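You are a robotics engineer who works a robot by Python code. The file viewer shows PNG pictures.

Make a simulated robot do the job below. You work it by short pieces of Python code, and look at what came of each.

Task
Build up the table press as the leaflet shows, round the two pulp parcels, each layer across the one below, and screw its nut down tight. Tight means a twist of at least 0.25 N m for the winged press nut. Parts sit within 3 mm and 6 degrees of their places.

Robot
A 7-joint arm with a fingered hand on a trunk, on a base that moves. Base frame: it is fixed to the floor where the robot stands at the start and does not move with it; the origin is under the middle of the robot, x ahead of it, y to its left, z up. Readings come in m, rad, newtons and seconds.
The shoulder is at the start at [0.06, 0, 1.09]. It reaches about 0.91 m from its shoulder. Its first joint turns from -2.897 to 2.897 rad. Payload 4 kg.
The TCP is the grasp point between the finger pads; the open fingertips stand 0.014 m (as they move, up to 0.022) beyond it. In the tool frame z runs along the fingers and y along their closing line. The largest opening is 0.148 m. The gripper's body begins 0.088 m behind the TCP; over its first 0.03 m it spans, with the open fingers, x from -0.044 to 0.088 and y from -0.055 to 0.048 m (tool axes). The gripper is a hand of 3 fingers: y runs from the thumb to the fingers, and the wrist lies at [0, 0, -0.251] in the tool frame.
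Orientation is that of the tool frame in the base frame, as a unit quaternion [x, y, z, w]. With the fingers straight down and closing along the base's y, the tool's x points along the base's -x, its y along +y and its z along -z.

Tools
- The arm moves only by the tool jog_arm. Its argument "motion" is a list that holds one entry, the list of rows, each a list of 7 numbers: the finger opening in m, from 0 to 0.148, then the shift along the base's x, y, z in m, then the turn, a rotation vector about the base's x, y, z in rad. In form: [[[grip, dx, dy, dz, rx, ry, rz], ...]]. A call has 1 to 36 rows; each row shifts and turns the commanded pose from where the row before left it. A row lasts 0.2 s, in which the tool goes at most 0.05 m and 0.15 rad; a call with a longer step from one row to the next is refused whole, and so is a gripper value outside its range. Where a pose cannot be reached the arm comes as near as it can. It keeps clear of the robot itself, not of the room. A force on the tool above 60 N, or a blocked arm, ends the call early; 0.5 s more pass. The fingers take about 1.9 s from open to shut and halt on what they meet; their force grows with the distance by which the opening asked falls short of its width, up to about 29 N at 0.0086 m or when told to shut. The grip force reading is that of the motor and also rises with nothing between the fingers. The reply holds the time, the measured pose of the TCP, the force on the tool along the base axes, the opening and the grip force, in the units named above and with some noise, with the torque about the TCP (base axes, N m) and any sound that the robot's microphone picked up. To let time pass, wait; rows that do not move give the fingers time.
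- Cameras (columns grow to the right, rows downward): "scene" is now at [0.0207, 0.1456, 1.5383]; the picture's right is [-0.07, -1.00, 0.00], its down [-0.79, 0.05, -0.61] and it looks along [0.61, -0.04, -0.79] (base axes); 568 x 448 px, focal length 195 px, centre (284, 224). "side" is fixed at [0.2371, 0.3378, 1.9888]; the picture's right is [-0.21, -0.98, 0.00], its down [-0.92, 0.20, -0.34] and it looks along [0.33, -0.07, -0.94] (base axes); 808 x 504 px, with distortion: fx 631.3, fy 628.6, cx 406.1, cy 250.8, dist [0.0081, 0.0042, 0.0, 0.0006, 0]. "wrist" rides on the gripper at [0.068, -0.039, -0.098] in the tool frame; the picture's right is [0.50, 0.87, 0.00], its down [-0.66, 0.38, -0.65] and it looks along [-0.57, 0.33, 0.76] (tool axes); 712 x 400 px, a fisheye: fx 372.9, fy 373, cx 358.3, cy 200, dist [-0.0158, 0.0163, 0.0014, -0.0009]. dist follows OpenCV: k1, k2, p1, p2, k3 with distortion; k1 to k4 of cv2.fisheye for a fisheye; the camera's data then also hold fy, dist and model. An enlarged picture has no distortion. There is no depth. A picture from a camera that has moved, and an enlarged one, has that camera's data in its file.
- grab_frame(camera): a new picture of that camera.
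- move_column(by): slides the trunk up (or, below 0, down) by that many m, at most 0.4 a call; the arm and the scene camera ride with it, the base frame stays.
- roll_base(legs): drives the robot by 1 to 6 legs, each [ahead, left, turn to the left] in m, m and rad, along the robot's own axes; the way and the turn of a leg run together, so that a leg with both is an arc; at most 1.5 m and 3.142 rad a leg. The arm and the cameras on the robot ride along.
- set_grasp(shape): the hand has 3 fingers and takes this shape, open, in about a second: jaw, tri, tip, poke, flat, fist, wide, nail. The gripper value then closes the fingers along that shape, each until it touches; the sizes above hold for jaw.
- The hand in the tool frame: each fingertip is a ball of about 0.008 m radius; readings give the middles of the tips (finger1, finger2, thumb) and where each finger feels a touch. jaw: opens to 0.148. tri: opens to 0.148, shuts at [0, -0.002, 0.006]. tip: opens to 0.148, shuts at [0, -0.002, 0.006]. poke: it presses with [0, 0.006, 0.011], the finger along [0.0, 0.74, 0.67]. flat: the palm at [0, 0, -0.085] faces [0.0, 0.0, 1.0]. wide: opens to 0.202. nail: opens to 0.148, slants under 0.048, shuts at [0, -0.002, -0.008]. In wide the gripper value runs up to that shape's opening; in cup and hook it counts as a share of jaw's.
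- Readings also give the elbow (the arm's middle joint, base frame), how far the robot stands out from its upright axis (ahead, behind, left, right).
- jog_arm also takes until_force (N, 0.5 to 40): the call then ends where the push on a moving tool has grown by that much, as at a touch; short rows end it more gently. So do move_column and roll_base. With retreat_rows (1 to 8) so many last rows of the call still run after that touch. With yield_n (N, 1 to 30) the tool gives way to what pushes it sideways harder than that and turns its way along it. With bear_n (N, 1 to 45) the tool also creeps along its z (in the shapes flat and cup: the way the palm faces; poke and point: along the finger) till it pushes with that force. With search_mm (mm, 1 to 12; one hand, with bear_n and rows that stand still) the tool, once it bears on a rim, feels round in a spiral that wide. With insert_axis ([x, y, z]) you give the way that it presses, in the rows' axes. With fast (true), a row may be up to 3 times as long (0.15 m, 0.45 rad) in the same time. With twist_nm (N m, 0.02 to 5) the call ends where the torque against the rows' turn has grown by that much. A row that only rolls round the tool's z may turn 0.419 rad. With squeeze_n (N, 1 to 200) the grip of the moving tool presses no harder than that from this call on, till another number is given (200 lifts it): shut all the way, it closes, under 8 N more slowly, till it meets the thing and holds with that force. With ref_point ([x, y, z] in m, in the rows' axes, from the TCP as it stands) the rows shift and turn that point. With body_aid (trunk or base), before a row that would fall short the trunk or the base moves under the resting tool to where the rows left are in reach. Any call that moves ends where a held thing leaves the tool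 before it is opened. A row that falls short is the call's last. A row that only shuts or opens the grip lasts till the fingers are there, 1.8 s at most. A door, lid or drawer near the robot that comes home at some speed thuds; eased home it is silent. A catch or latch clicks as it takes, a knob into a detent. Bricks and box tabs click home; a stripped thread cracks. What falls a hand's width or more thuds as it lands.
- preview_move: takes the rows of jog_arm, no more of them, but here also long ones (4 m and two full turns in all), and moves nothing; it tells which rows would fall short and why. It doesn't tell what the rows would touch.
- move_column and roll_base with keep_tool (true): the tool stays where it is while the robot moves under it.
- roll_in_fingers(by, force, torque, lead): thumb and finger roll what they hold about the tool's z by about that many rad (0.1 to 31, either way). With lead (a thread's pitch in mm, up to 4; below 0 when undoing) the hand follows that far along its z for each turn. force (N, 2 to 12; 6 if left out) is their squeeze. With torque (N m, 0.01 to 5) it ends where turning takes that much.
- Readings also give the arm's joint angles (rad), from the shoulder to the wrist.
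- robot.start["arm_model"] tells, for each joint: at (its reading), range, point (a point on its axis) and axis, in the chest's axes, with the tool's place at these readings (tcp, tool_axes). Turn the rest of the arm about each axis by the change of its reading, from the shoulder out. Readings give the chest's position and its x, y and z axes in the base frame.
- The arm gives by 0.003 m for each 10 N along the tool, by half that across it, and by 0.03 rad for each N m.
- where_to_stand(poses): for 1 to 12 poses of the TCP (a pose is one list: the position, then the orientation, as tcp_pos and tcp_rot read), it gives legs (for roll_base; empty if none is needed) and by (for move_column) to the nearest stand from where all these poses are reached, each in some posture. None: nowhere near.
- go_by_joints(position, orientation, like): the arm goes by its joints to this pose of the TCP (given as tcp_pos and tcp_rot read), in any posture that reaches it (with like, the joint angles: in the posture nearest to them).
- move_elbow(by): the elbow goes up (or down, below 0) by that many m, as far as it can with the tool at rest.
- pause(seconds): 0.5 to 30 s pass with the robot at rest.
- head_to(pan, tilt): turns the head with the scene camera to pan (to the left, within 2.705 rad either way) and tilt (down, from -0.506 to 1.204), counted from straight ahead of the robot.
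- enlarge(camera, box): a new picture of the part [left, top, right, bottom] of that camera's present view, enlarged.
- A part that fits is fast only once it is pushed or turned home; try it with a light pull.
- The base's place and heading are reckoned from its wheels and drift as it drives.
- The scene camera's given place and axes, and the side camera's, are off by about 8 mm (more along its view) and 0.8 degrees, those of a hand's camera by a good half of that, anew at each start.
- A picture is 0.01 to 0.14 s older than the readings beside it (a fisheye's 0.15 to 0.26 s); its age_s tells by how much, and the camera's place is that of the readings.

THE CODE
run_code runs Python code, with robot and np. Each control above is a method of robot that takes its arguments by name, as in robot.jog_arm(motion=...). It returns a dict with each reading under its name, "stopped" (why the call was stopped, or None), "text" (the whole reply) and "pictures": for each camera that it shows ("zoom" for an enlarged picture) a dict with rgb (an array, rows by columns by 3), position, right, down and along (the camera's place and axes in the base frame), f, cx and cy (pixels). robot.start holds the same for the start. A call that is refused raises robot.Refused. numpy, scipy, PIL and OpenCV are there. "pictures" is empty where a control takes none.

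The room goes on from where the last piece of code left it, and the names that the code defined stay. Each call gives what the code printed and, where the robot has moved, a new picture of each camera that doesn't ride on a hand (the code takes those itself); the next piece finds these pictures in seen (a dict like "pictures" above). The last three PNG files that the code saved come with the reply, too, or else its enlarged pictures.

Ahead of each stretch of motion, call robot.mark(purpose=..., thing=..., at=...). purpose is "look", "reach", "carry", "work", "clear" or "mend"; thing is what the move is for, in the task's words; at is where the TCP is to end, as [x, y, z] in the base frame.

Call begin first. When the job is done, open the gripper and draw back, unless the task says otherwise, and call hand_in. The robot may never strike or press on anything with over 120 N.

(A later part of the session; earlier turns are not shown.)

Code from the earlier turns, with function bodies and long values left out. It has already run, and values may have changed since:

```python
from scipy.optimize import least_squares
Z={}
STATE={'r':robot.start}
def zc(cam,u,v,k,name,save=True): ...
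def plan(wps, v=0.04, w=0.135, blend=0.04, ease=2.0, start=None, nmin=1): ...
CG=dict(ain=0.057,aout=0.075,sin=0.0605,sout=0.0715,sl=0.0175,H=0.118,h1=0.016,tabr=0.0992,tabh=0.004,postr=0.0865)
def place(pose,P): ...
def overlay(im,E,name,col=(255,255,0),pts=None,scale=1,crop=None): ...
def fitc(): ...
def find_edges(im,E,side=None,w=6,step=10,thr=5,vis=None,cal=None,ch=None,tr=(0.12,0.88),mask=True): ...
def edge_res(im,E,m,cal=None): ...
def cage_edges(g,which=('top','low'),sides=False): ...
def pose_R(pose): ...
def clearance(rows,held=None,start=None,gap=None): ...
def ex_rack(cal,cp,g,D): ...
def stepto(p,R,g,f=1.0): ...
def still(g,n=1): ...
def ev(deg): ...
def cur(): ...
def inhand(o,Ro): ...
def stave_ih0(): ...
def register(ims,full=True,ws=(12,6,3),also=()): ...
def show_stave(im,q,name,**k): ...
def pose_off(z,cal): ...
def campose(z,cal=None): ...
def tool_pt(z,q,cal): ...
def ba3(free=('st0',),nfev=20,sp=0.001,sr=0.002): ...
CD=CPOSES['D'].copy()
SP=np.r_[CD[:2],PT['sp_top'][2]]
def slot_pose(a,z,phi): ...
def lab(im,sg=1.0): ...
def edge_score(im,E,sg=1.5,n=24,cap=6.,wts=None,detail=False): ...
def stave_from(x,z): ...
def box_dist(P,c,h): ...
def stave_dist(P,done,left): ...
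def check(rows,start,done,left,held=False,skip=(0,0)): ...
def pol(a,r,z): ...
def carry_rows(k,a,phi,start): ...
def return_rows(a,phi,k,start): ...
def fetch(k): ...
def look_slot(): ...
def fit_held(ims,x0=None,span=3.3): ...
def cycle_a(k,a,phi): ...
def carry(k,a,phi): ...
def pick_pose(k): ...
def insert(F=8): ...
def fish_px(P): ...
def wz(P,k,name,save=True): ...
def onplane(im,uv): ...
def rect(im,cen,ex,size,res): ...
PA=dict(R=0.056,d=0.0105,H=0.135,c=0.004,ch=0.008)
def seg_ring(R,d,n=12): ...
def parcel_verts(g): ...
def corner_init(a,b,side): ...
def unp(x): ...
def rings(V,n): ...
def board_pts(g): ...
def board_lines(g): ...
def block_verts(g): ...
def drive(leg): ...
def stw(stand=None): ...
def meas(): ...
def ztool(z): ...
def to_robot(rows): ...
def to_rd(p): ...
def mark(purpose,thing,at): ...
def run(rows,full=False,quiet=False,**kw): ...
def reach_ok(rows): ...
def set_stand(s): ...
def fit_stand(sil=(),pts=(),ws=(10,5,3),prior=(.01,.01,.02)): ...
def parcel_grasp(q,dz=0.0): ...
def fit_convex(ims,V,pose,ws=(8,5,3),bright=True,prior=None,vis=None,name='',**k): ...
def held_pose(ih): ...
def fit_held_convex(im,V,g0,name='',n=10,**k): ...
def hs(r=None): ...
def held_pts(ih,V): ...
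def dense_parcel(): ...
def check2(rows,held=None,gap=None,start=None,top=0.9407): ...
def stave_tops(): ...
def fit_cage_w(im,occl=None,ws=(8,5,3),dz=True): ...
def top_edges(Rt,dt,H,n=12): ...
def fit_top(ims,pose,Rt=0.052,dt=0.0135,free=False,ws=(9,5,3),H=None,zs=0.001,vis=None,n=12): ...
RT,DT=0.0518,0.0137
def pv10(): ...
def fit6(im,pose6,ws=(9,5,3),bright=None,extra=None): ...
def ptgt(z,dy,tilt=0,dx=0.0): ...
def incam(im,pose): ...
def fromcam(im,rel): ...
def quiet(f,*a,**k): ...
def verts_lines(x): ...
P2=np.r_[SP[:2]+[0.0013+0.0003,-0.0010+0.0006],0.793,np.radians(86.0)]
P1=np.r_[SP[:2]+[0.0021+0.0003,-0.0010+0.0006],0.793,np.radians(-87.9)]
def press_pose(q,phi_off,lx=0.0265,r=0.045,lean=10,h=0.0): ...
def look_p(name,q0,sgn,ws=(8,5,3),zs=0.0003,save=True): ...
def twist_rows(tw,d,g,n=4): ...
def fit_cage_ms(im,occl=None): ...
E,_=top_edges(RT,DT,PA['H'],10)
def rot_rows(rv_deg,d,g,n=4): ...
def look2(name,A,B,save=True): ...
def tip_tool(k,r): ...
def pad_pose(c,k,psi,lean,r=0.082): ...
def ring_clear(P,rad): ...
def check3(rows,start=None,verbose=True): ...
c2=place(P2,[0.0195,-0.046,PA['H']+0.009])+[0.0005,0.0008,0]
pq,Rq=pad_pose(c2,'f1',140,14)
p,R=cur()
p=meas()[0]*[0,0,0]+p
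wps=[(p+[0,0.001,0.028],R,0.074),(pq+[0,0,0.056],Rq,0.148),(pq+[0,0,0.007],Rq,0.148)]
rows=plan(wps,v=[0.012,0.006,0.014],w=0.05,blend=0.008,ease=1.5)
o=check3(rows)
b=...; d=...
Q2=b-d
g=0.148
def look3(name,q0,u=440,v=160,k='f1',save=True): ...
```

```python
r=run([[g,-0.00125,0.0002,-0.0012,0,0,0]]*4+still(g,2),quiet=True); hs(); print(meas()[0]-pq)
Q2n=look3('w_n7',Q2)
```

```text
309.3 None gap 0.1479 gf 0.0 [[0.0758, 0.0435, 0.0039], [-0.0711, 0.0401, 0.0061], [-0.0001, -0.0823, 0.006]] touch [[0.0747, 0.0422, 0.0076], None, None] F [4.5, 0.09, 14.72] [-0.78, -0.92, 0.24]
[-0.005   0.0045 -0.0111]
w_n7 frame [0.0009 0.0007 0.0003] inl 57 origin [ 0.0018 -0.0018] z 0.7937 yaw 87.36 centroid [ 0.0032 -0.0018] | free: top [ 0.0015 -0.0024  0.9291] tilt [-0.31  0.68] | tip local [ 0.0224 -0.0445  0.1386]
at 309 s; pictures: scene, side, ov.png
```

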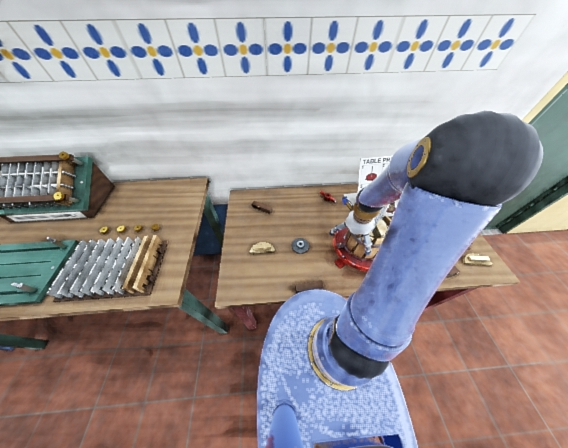

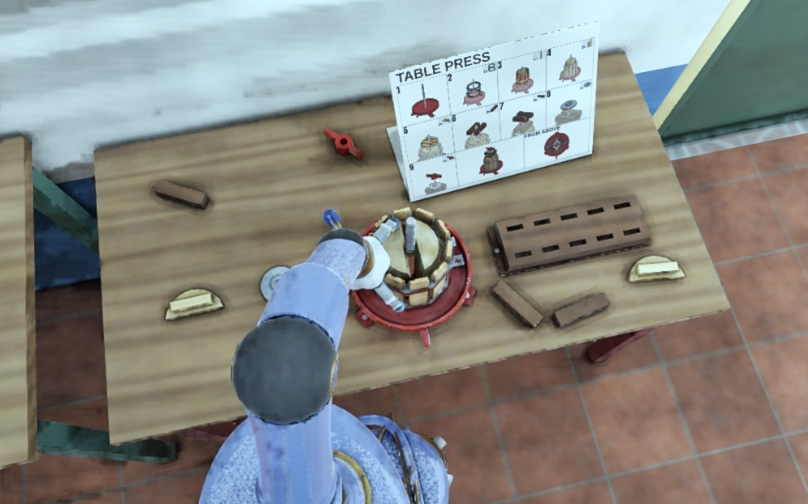

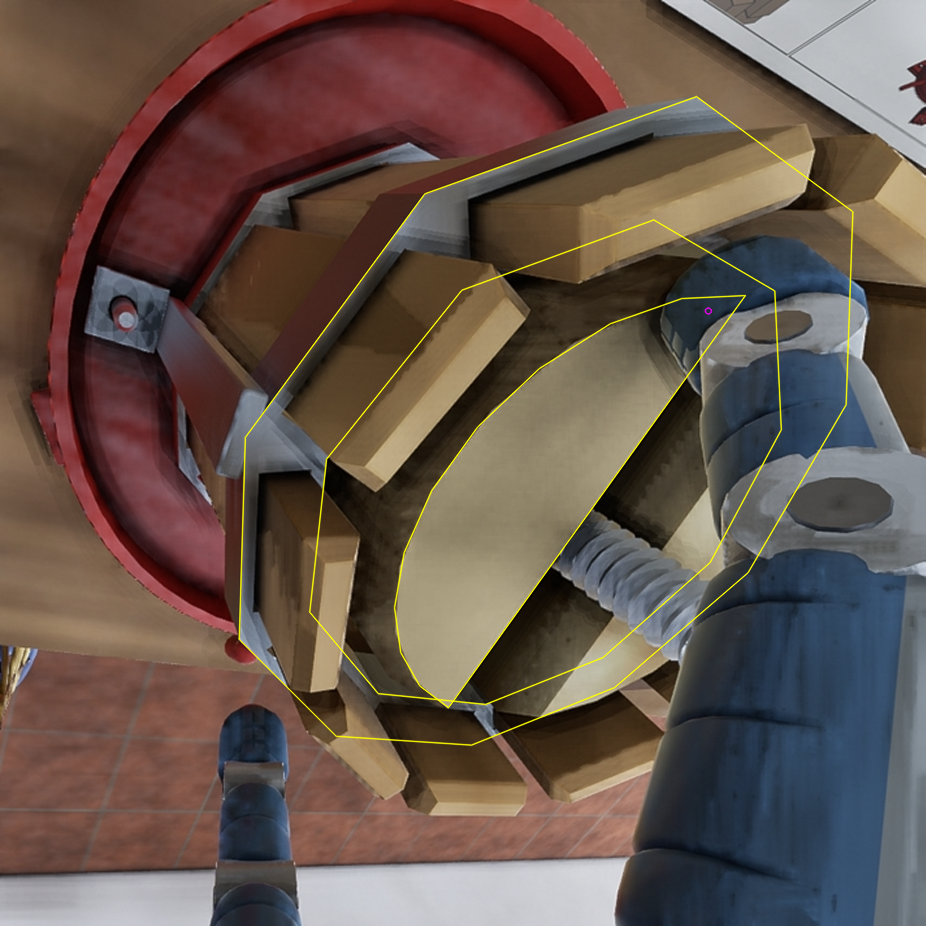

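```python
r=run([[g,-0.00125,0.0,-0.0002,0,0,0]]*4+still(g,2),quiet=True); hs(); print(meas()[0]-pq)
Q2n=look3('w_n8',Q2)
```

```text
311.0 None gap 0.1479 gf 0.0 [[0.0738, 0.0425, 0.0051], [-0.0711, 0.0401, 0.0061], [-0.0001, -0.0823, 0.006]] touch [[0.0727, 0.0411, 0.0096], None, None] F [8.98, -1.94, 17.47] [-0.92, -1.06, 0.35]
[-0.0088  0.004  -0.01  ]
w_n8 frame [ 0.0007  0.0003 -0.0011] inl 51 origin [-0.0024 -0.001 ] z 0.7938 yaw 86.85 centroid [-0.0008 -0.0011] | free: top [-0.0025 -0.0011  0.9295] tilt [0.15 0.45] | tip local [ 0.0233 -0.0436  0.14  ]
at 311 s; pictures: scene, side, ov.png
```

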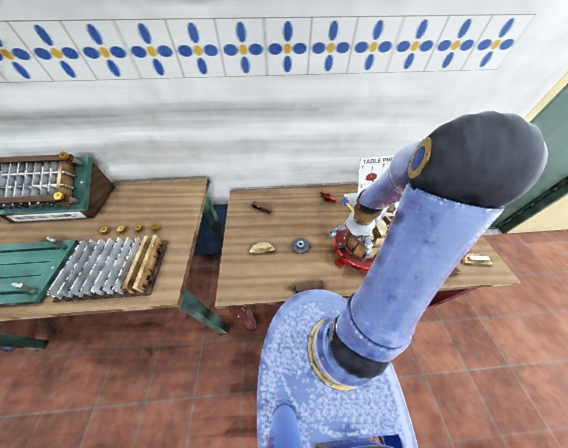

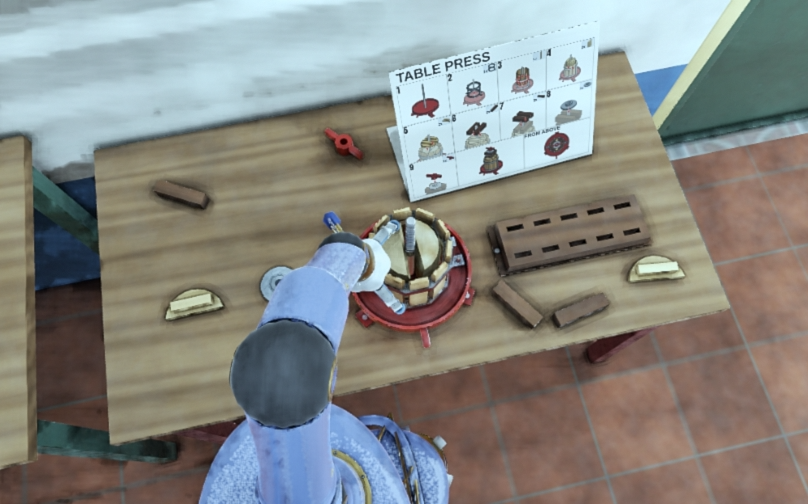

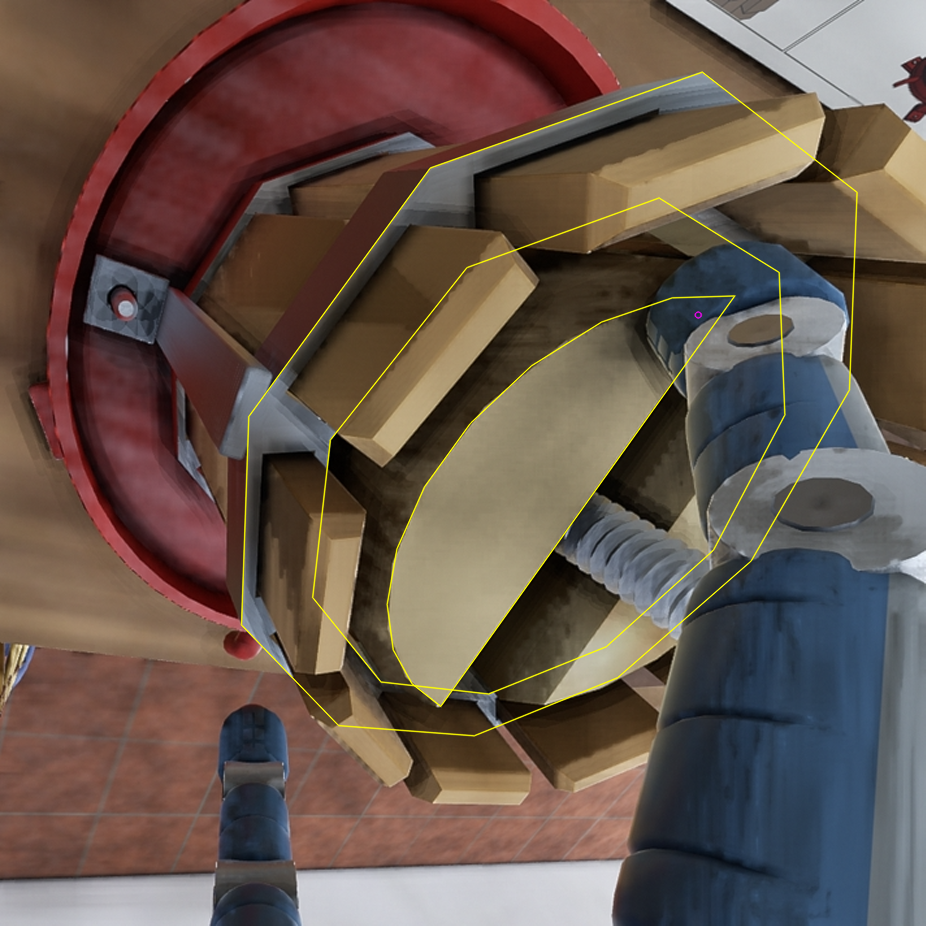

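```python
r=run([[g,0.002,0.0,0.0003,0,0,0]]*2+[[g,0.0016,0.0,0.0022,0,0,0]]*3+still(g,2),quiet=True); hs(); print(meas()[0]-pq)
Q2=Q2n; Q2n=look3('w_n9',Q2+[0.002,0,0,0])
```

```text
312.9 None gap 0.1474 gf 0.0 [[0.0653, 0.04, 0.0079], [-0.0711, 0.0401, 0.0061], [-0.0001, -0.0823, 0.006]] touch [[0.0636, 0.0384, 0.0133], None, None] F [6.08, -3.39, 15.06] [-0.69, -0.83, 0.04]
[-0.0022  0.0027 -0.0046]
w_n9 frame [0.0012 0.0017 0.0008] inl 56 origin [-0.0033  0.0001] z 0.7937 yaw 87.31 centroid [-0.002   0.0001] | free: top [-0.0037 -0.0004  0.9292] tilt [-0.38  0.57] | tip local [ 0.0215 -0.0432  0.1379]
at 313 s; pictures: scene, side, ov.png
```

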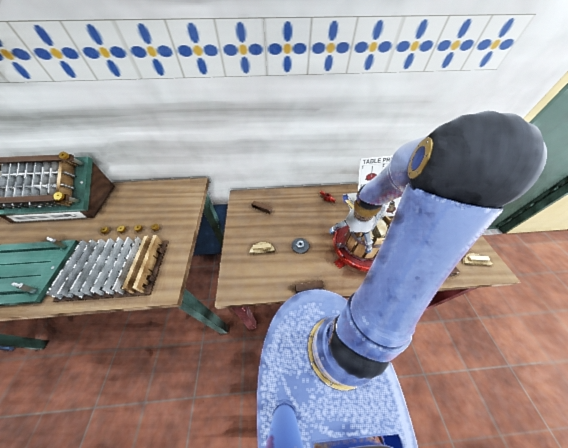

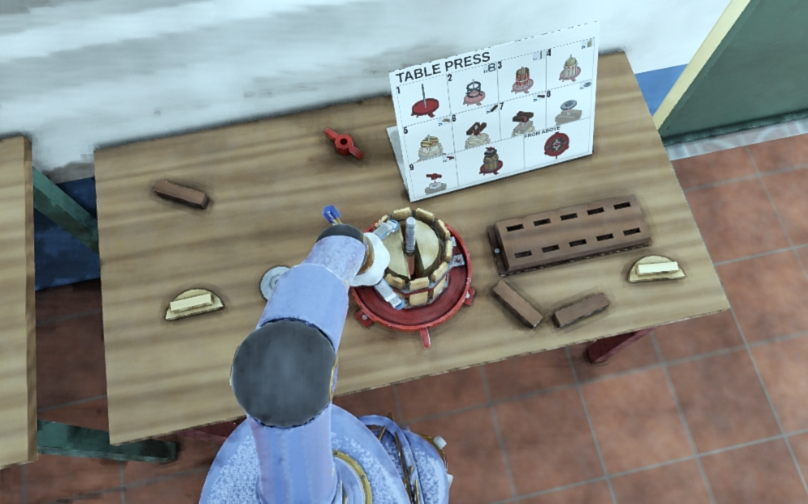

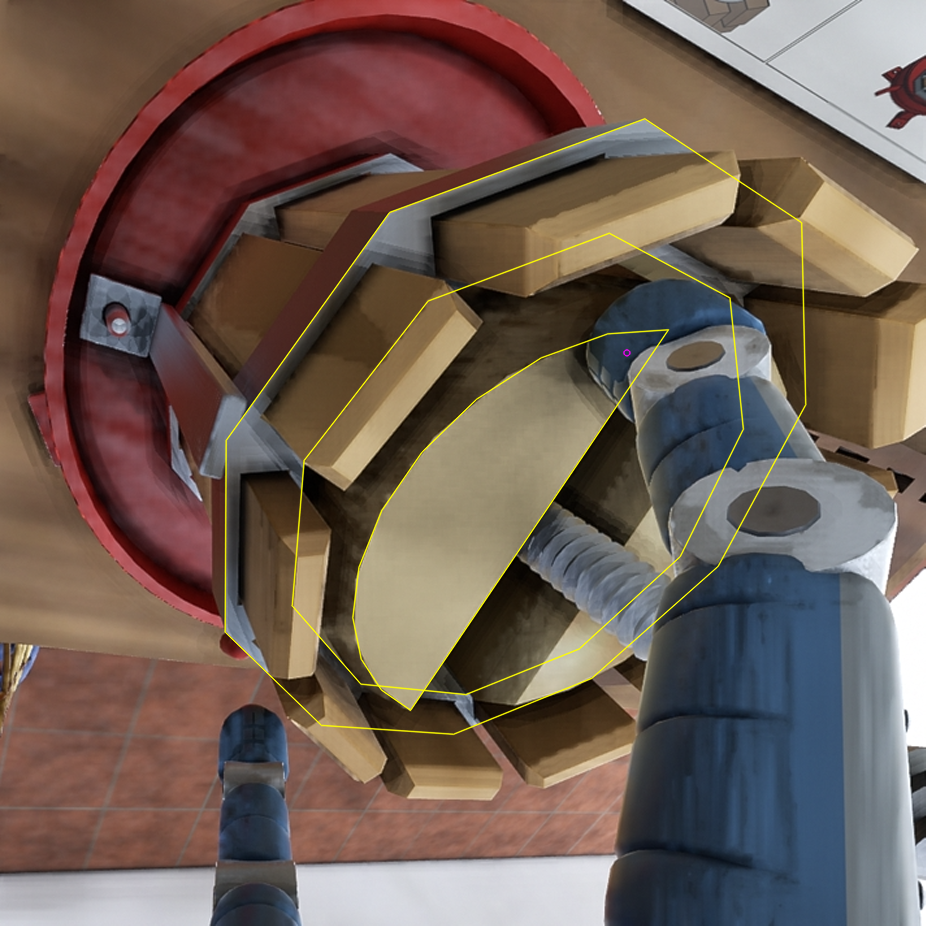

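```python
r=run(still(g,3),quiet=True); hs(); 
r=run(still(g,3),quiet=True); hs(); print(meas()[0]-pq)
Q2=Q2n; Q2n=look3('w_n10',Q2+[0.002,0,0,0])
```

```text
314.0 None gap 0.1473 gf 0.0 [[0.0677, 0.0389, 0.0073], [-0.0711, 0.0401, 0.0061], [-0.0001, -0.0823, 0.006]] touch [[0.0669, 0.0389, 0.0122], None, None] F [3.17, -3.1, 14.66] [-0.63, -0.76, -0.04]
315.1 None gap 0.1476 gf 0.0 [[0.0696, 0.0395, 0.0069], [-0.0711, 0.0401, 0.0061], [-0.0001, -0.0823, 0.006]] touch [[0.0677, 0.0394, 0.0114], None, None] F [0.4, -1.05, 12.81] [-0.61, -0.74, -0.08]
[-0.0047  0.0042 -0.004 ]
w_n10 frame [0.0014 0.0008 0.0001] inl 58 origin [-0.0026  0.0001] z 0.7939 yaw 88.26 centroid [-0.0017  0.0001] | free: top [-0.0029 -0.0002  0.9296] tilt [-0.2   0.61] | tip local [ 0.0229 -0.044   0.1401]
at 315 s; pictures: scene, side, ov.png
```

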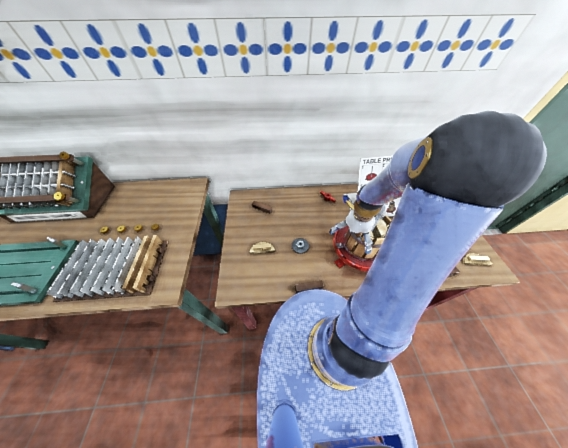

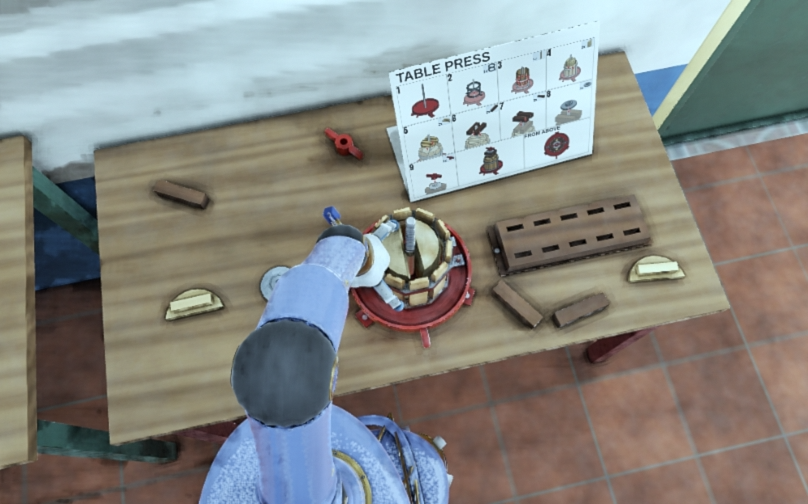

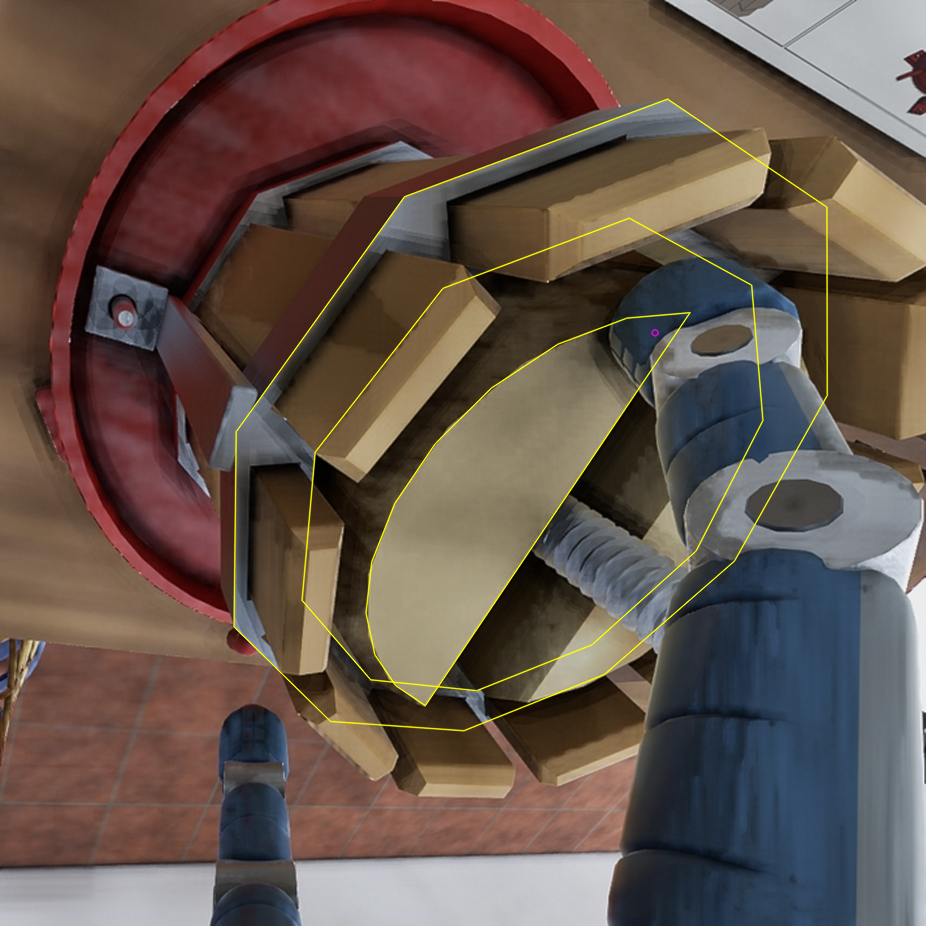

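```python
r=run([[g,0.0006,-0.0001,0.0012,0,0,0]]*5+still(g,3),quiet=True); hs(); print(meas()[0]-pq)
Q2=Q2n; Q2n=look3('w_n11',Q2+[0.003,0,0,0])
```

```text
317.2 None gap 0.1476 gf 0.0 [[0.0692, 0.0391, 0.007], [-0.0711, 0.0401, 0.0061], [-0.0001, -0.0823, 0.006]] touch [[0.0677, 0.039, 0.0136], None, None] F [-1.22, -0.09, 5.37] [-0.23, -0.28, -0.06]
[-0.0029  0.0041 -0.0028]
w_n11 frame [ 0.0022  0.0011 -0.0012] inl 53 origin [-0.001   0.0004] z 0.7942 yaw 88.72 centroid [-0.0003  0.0004] | free: top [-0.0013  0.0002  0.9298] tilt [-0.04  0.91] | tip local [ 0.022  -0.0435  0.1403]
at 317 s; pictures: scene, side, ov.png
```

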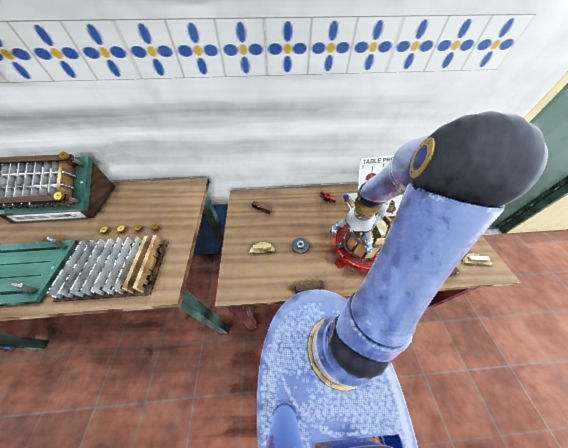

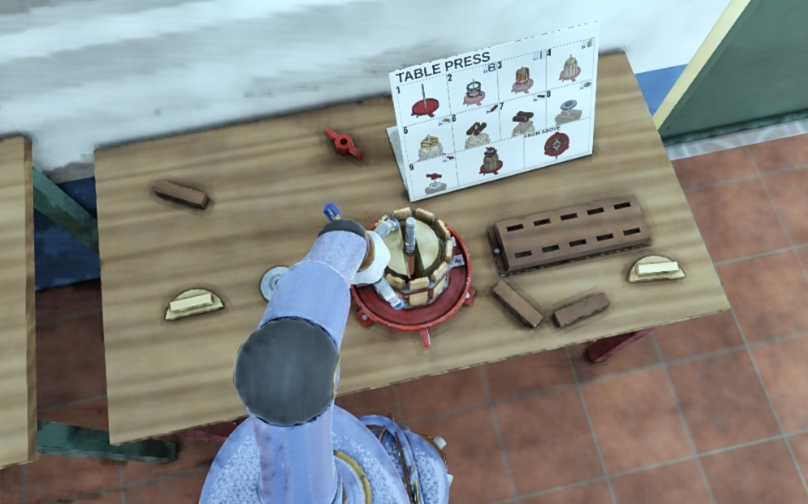

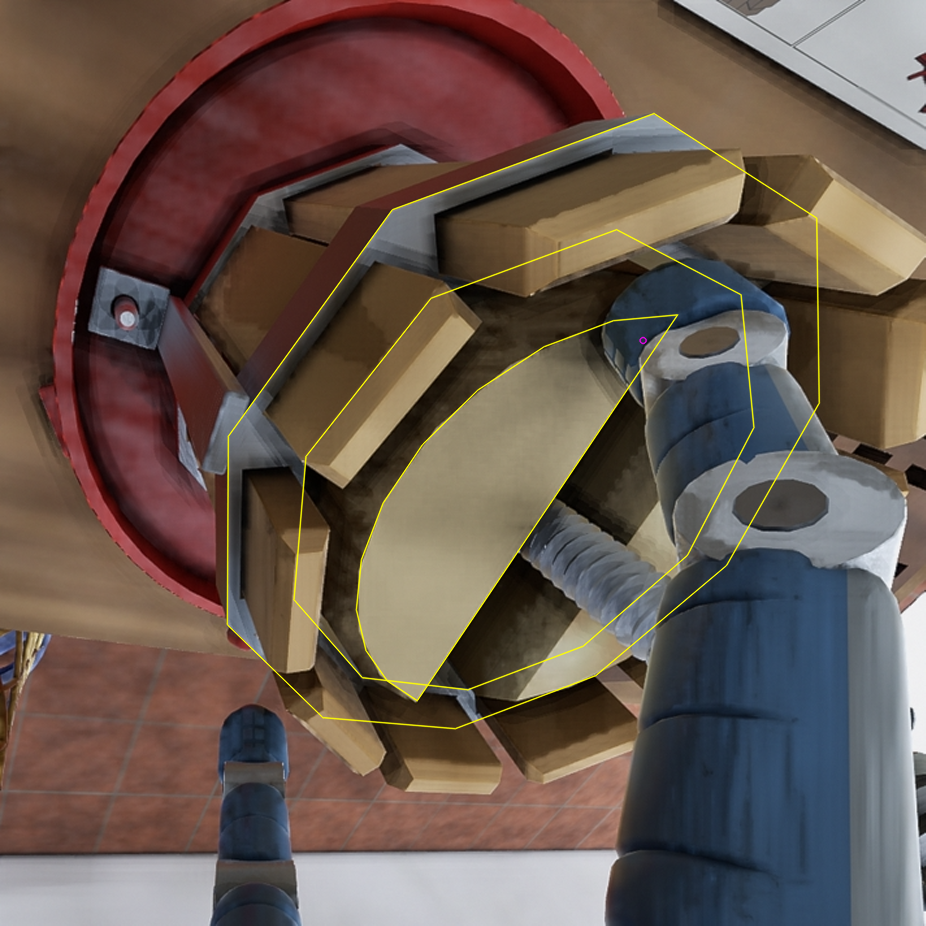

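```python
r=run([[g,0.0002,0.0003,0.001,0,0,0]]*4+[[g,0,0,0.002,0,0,0],[g,0,0,0.004,0,0,0],[g,0,0,0.005,0,0,0]]+still(g,1),quiet=True); hs(); print(meas()[0]-pq)
Q2=Q2n; Q2n=look3('w_n12',Q2+[0.001,0,0,0])
zc('side',411,255,8,'s_n12',save=False)
def both(im,A,B,show=None):
    cgi=quiet(fit_cage_w,im) if Z[im]['cam']!='wrist' else quiet(fit_cage_ms,im); d=cgi-CD; out=[]
    for nm,q0,sgn in (('p1',A,-1),('p2',B,1)):
        q=quiet(fit_top,[im],np.r_[q0[:2],0.7935,q0[3]]+d,RT,DT,n=10,ws=(12,7,4,3),zs=0.0002)[:4]; qr=q-d; out.append(qr)
        c=place(qr,[0.0289,0,0])[:2]-SP[:2]-[0,0.0289*sgn]; print(im,'frame',d[:3],nm,'origin',qr[:2]-SP[:2],'yaw',np.degrees(qr[3]).round(2),'centroid',c)
    if show: overlay(im,list(place(out[0]+d,E))+list(place(out[1]+d,E))+list(place(cgi,cage_edges(CG)))[:20],show,scale=1.4)
    return out
_=both('s_n12',P1,Q2n,'ov2.png')
```

```text
318.9 None gap 0.1475 gf 0.0 [[0.0712, 0.0403, 0.0055], [-0.0711, 0.0401, 0.0061], [-0.0001, -0.0823, 0.006]] touch None F [0.3, 0.1, 0.7] [0.0, -0.03, 0.01]
[-0.001   0.0058  0.0099]
w_n12 frame [0.0016 0.0017 0.0024] inl 56 origin [-0.0023  0.0003] z 0.7937 yaw 87.85 centroid [-0.0013  0.0002] | free: top [-0.0025  0.0001  0.9294] tilt [0.08 0.44] | tip local [ 0.023  -0.0487  0.1512]
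s_n12 frame [0.0003 0.0015 0.    ] p1 origin [ 0.0025 -0.0011] yaw -87.86 centroid [ 0.0035 -0.0011]
s_n12 frame [0.0003 0.0015 0.    ] p2 origin [-0.0021  0.0003] yaw 87.26 centroid [-0.0008  0.0002]
at 319 s; pictures: scene, side, ov.png, ov2.png
```

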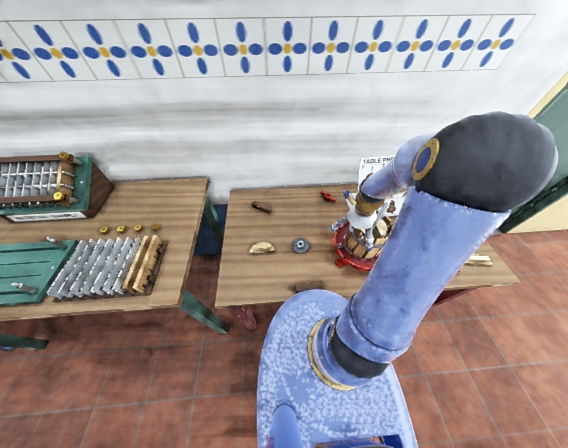

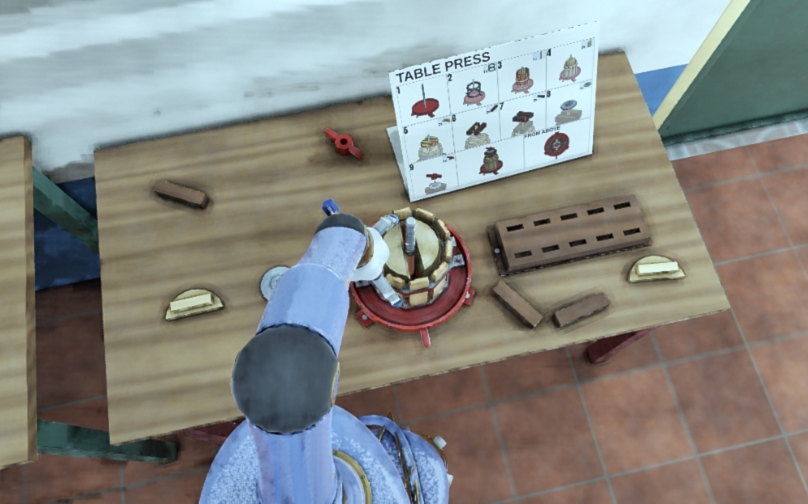

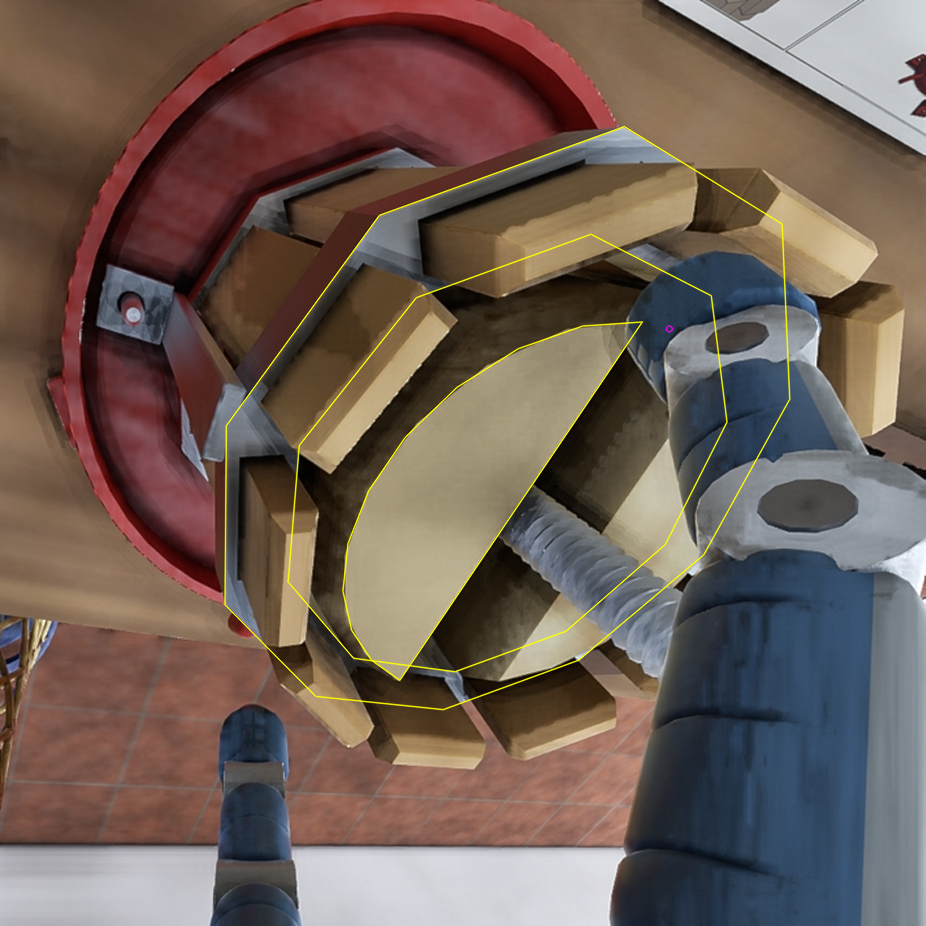

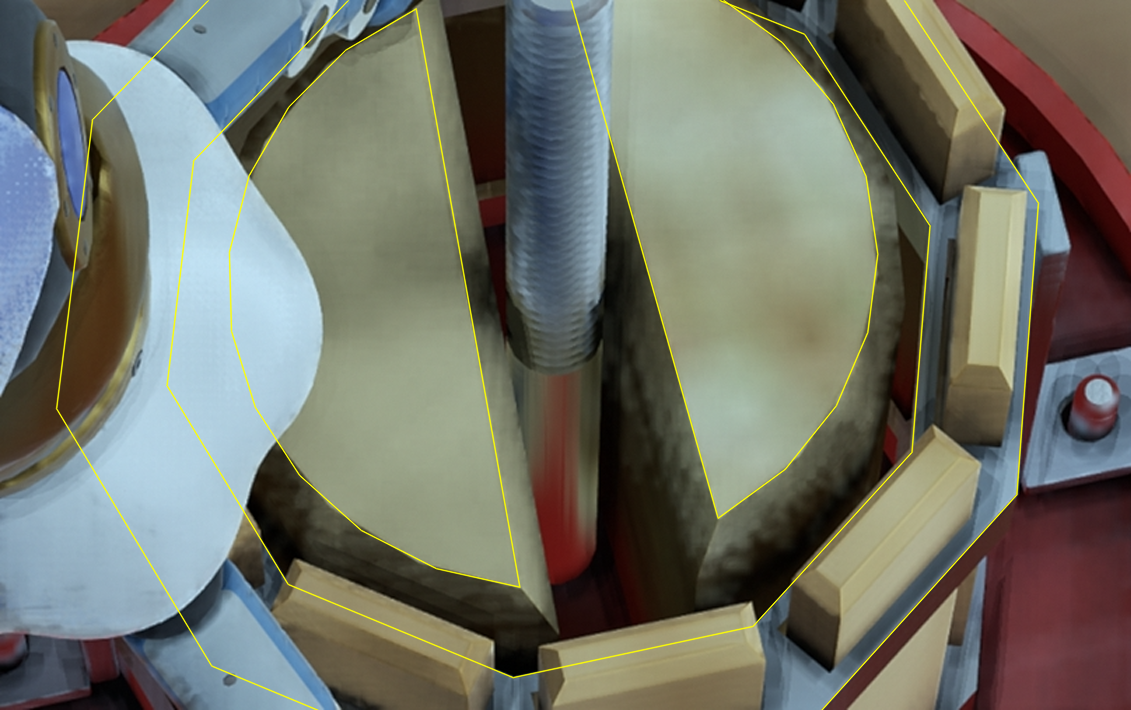

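```python
Q2=Q2n; dW=np.array([0.0016,0.0014,0.0003])
STATE['est']=meas()
c=np.r_[SP[:2],0]+dW+[0.042,-0.0003,0.9305]
pv,Rv=pad_pose(c,'f1',140,14); p,R=cur()
rows=plan([(pv+[0,0,0.013],Rv,g),(pv,Rv,g)],v=0.006,blend=0.005,ease=1.5); o=check3(rows)
if o.min()>0.002:
    mark('mend','pulp parcel 2',pv)
    r=run(rows+still(g,1),quiet=True); hs(); print(meas()[0]-pv)
    Q2n=look3('w_n13',Q2)
```

```text
spindle [0.029 0.025 0.021 0.016 0.012 0.011 0.011 0.011] 
ring [0.004 0.006 0.006 0.005 0.004 0.004 0.004 0.004]
320.9 None gap 0.1475 gf 0.1 [[0.0712, 0.0403, 0.0055], [-0.0711, 0.0401, 0.0061], [-0.0001, -0.0823, 0.006]] touch None F [0.1, 0.5, 0.3] [0.02, 0.0, 0.01]
[0.0002 0.0006 0.    ]
w_n13 frame [ 0.0001  0.0014 -0.0016] inl 58 origin [-0.0025  0.0002] z 0.7936 yaw 87.82 centroid [-0.0014  0.0002] | free: top [-0.0025  0.0002  0.9293] tilt [0.27 0.39] | tip local [ 0.0026 -0.0464  0.1386]
at 321 s; pictures: scene, side, ov.png
```

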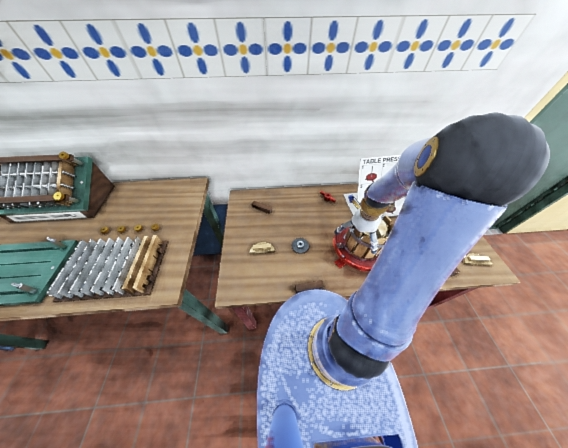

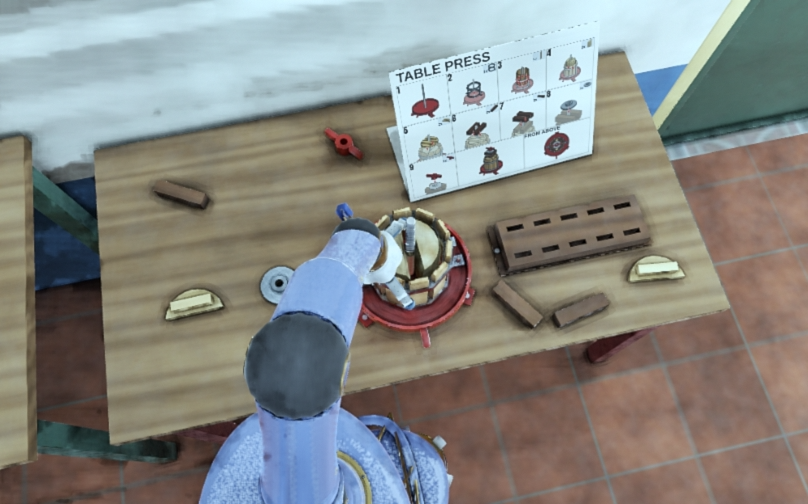

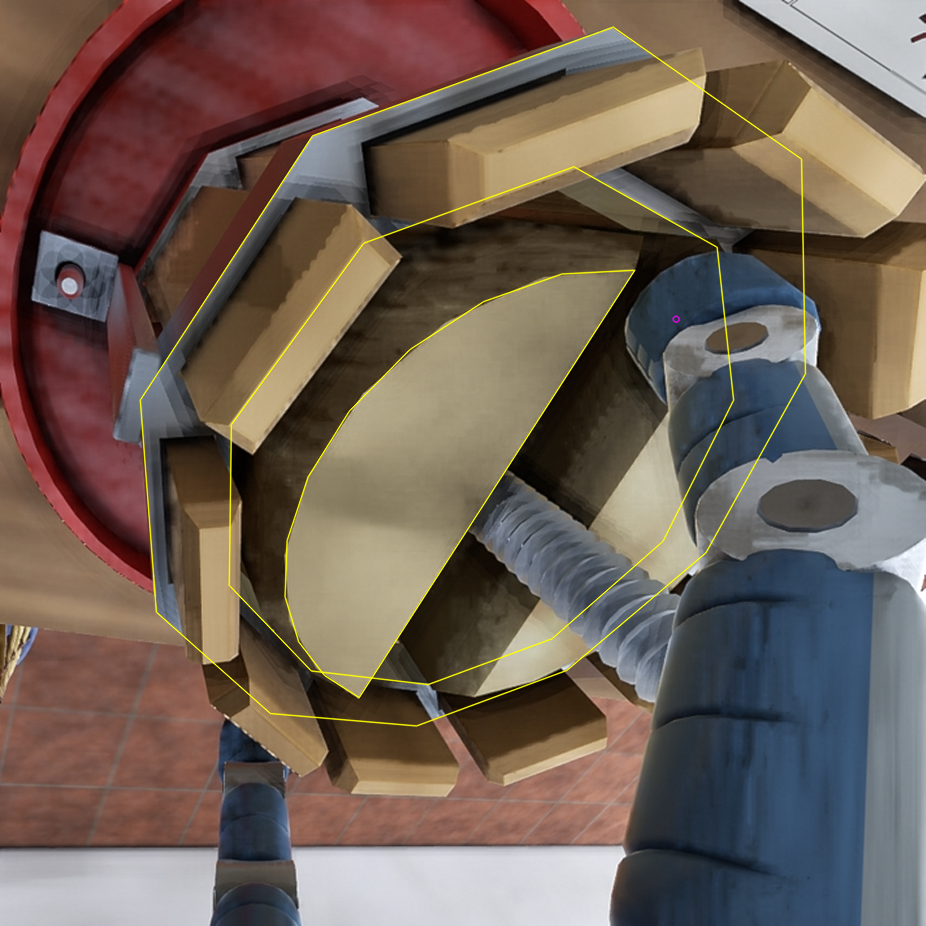

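```python
r=run([[g,-0.0005,0.0013,-0.0012,0,0,0]]*2+[[g,0.0004,0.0009,0,0,0,0]]*3+still(g,2),quiet=True); hs(); print(meas()[0]-pv)
Q2n=look3('w_n14',Q2+[0.001,0,0,0.02])
```

```text
322.5 None gap 0.1475 gf 0.0 [[0.0707, 0.0418, 0.0071], [-0.0711, 0.0401, 0.0061], [-0.0001, -0.0823, 0.006]] touch [[0.0696, 0.035, 0.0095], None, None] F [-0.34, 0.03, 0.49] [-0.02, 0.01, 0.0]
[-0.      0.0048 -0.0022]
w_n14 frame [0.0013 0.0006 0.0002] inl 61 origin [-0.0026  0.0002] z 0.7938 yaw 87.75 centroid [-0.0014  0.0002] | free: top [-0.0026  0.0002  0.9295] tilt [0.1  0.42] | tip local [ 0.0059 -0.0446  0.133 ]
at 323 s; pictures: scene, side, ov.png
```

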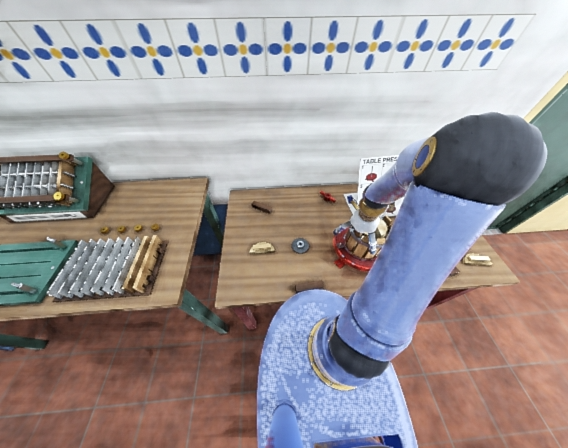

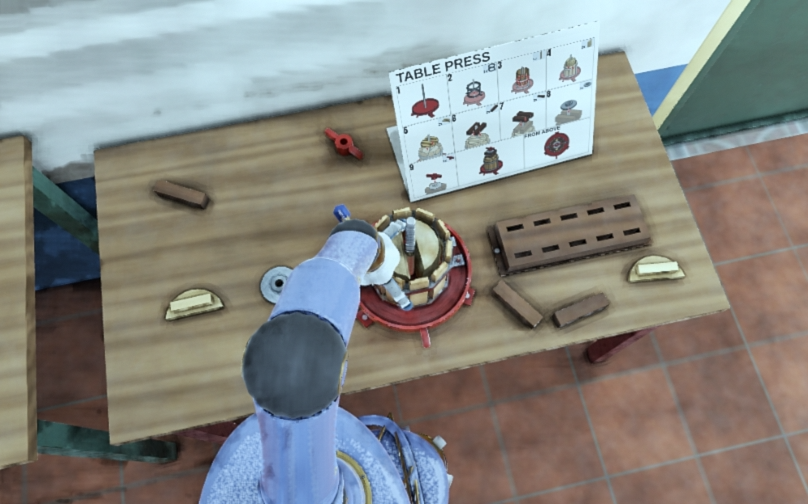

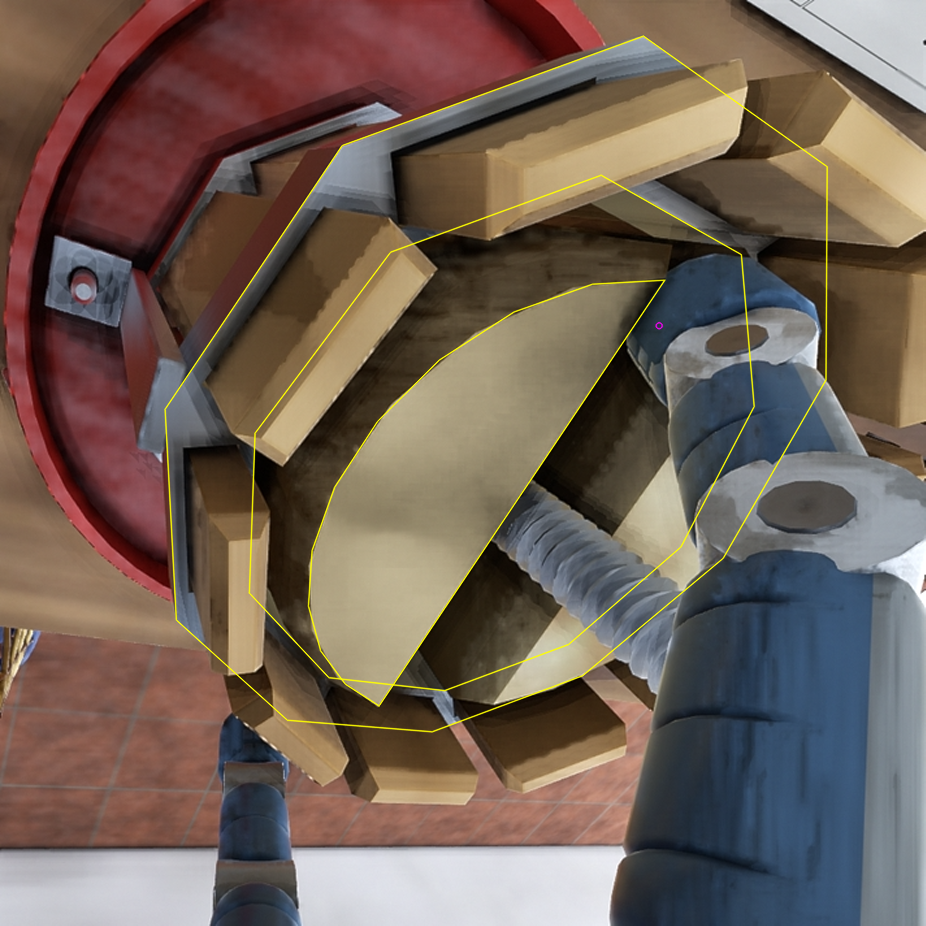

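```python
r=run([[g,0.0005,0.0008,0,0,0,0]]*4+still(g,2),quiet=True); hs(); print(meas()[0]-pv)
Q2n=look3('w_n15',Q2+[0.002,0,0,0.02])
```

```text
323.8 None gap 0.1475 gf 0.0 [[0.0709, 0.0414, 0.0061], [-0.0711, 0.0401, 0.0061], [-0.0001, -0.0823, 0.006]] touch [[0.0702, 0.0354, 0.0092], None, None] F [-0.05, -0.39, 0.9] [-0.05, -0.06, -0.09]
[ 0.0014  0.0078 -0.0028]
w_n15 frame [ 0.0016  0.0008 -0.0001] inl 55 origin [0.0009 0.0003] z 0.7937 yaw 91.83 centroid [0.     0.0003] | free: top [0.0009 0.0004 0.9295] tilt [0.27 0.42] | tip local [ 0.006  -0.0426  0.1338]
at 324 s; pictures: scene, side, ov.png
```

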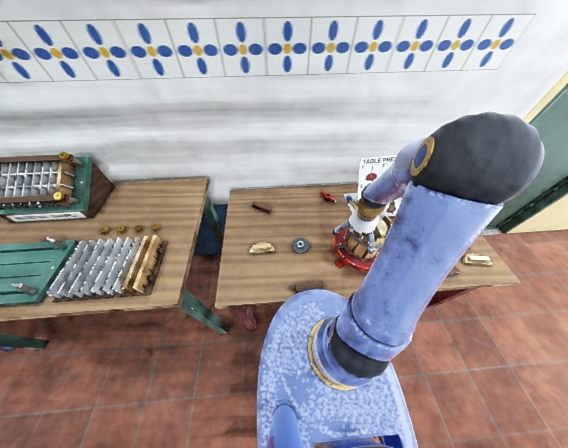

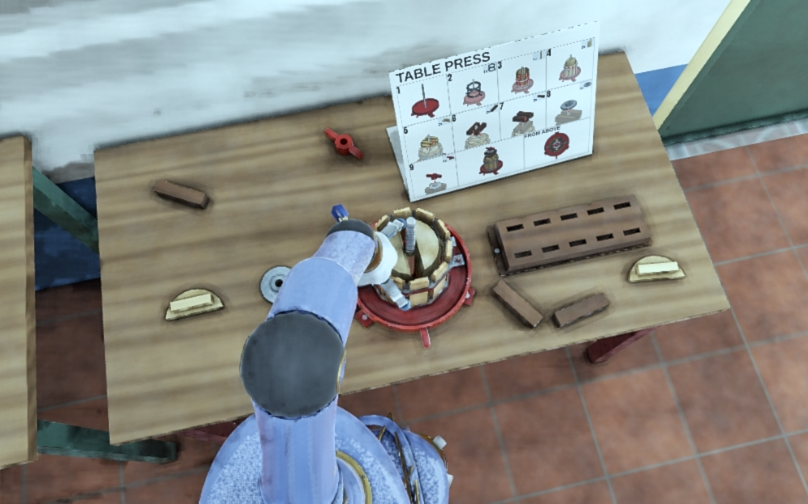

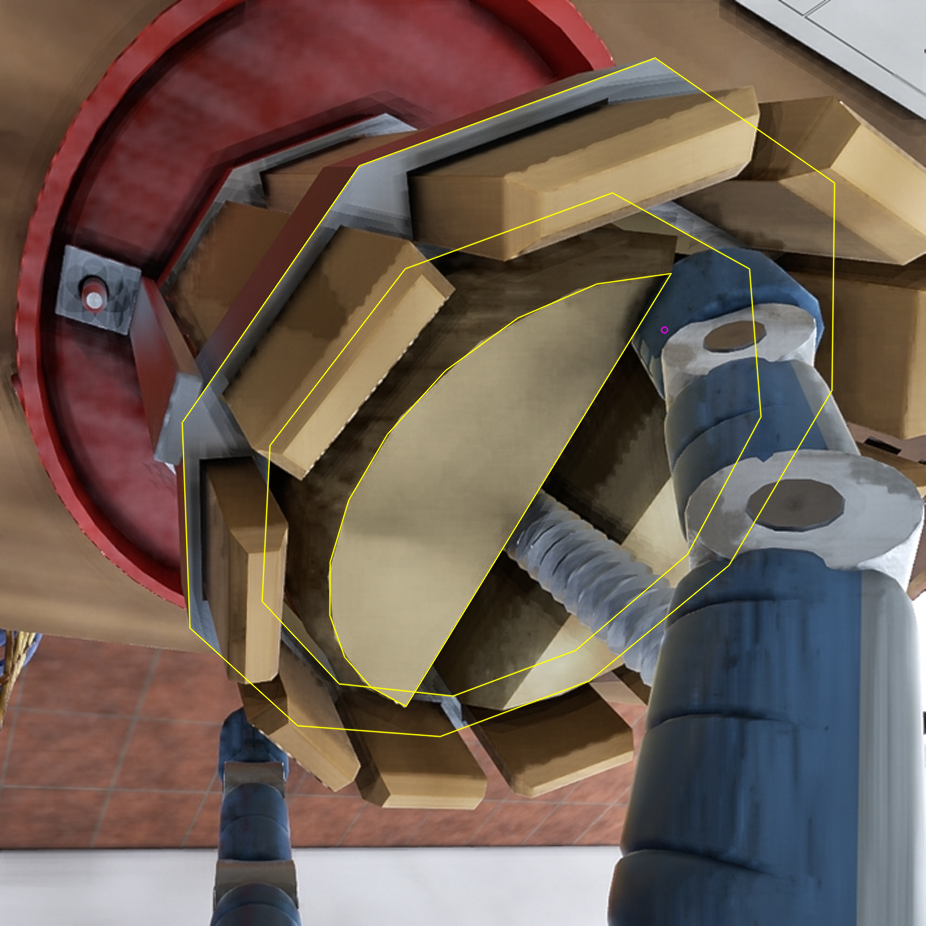

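```python
Q2=Q2n; Q1=np.r_[SP[:2]+[0.0022,-0.0013],0.7937,np.radians(-87.9)]
dW=np.array([0.0014,0.0009,0.0])
c1=place(Q1,[0.022,0.042,PA['H']+0.010])+dW
pq,Rq=pad_pose(c1,'f1',100,14); print([ (pq+Rq.apply(tip_tool(k,0.082))-np.r_[SP[:2],0]).round(4) for k in ('f1','f2','th')])
p,R=cur(); t0=p+R.apply(tip_tool('f1',0.082))
wps=[(*pad_pose(t0+[0,-0.004,0.014],'f1',136,14),g),(*pad_pose((t0+c1)/2*[1,1,0]+[0.001,0,0.947],'f1',118,14),g),(pq+[0,0,0.006],Rq,g),(pq,Rq,g)]
rows=plan(wps,v=0.008,w=0.09,blend=0.004,ease=1.5); o=check3(rows)
if o.min()>0.001 and reach_ok(rows):
    mark('mend','pulp parcel 1',pq)
    r=run(rows+still(g,1),quiet=True); hs(); print(meas()[0]-pq)
    Q1n=look3('w_m1',Q1,u=470,v=200)
```

```text
[array([ 0.0464, -0.0208,  0.9396]), array([-0.0443,  0.0844,  0.9098]), array([0.0956, 0.109 , 0.9098])]
spindle [0.019 0.018 0.018 0.019 0.019 0.02  0.021 0.022 0.023 0.024 0.025] 
ring [0.005 0.005 0.005 0.005 0.005 0.006 0.005 0.005 0.004 0.003 0.003]
326.3 None gap 0.1475 gf 0.0 [[0.0704, 0.0411, 0.0061], [-0.0711, 0.0401, 0.0061], [-0.0001, -0.0823, 0.006]] touch None F [0.4, 0.3, 0.1] [0.0, -0.04, 0.03]
[ 0.0016  0.0006 -0.0008]
w_m1 frame [-0.0014  0.0016  0.0041] inl 10 origin [0.0016 0.0001] z 0.7936 yaw -88.51 centroid [0.0023 0.0001] | free: top [ 0.0012 -0.0002  0.9295] tilt [ 1.56 -0.25] | tip local [0.0229 0.0469 0.1404]
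at 326 s; pictures: scene, side, ov.png
```

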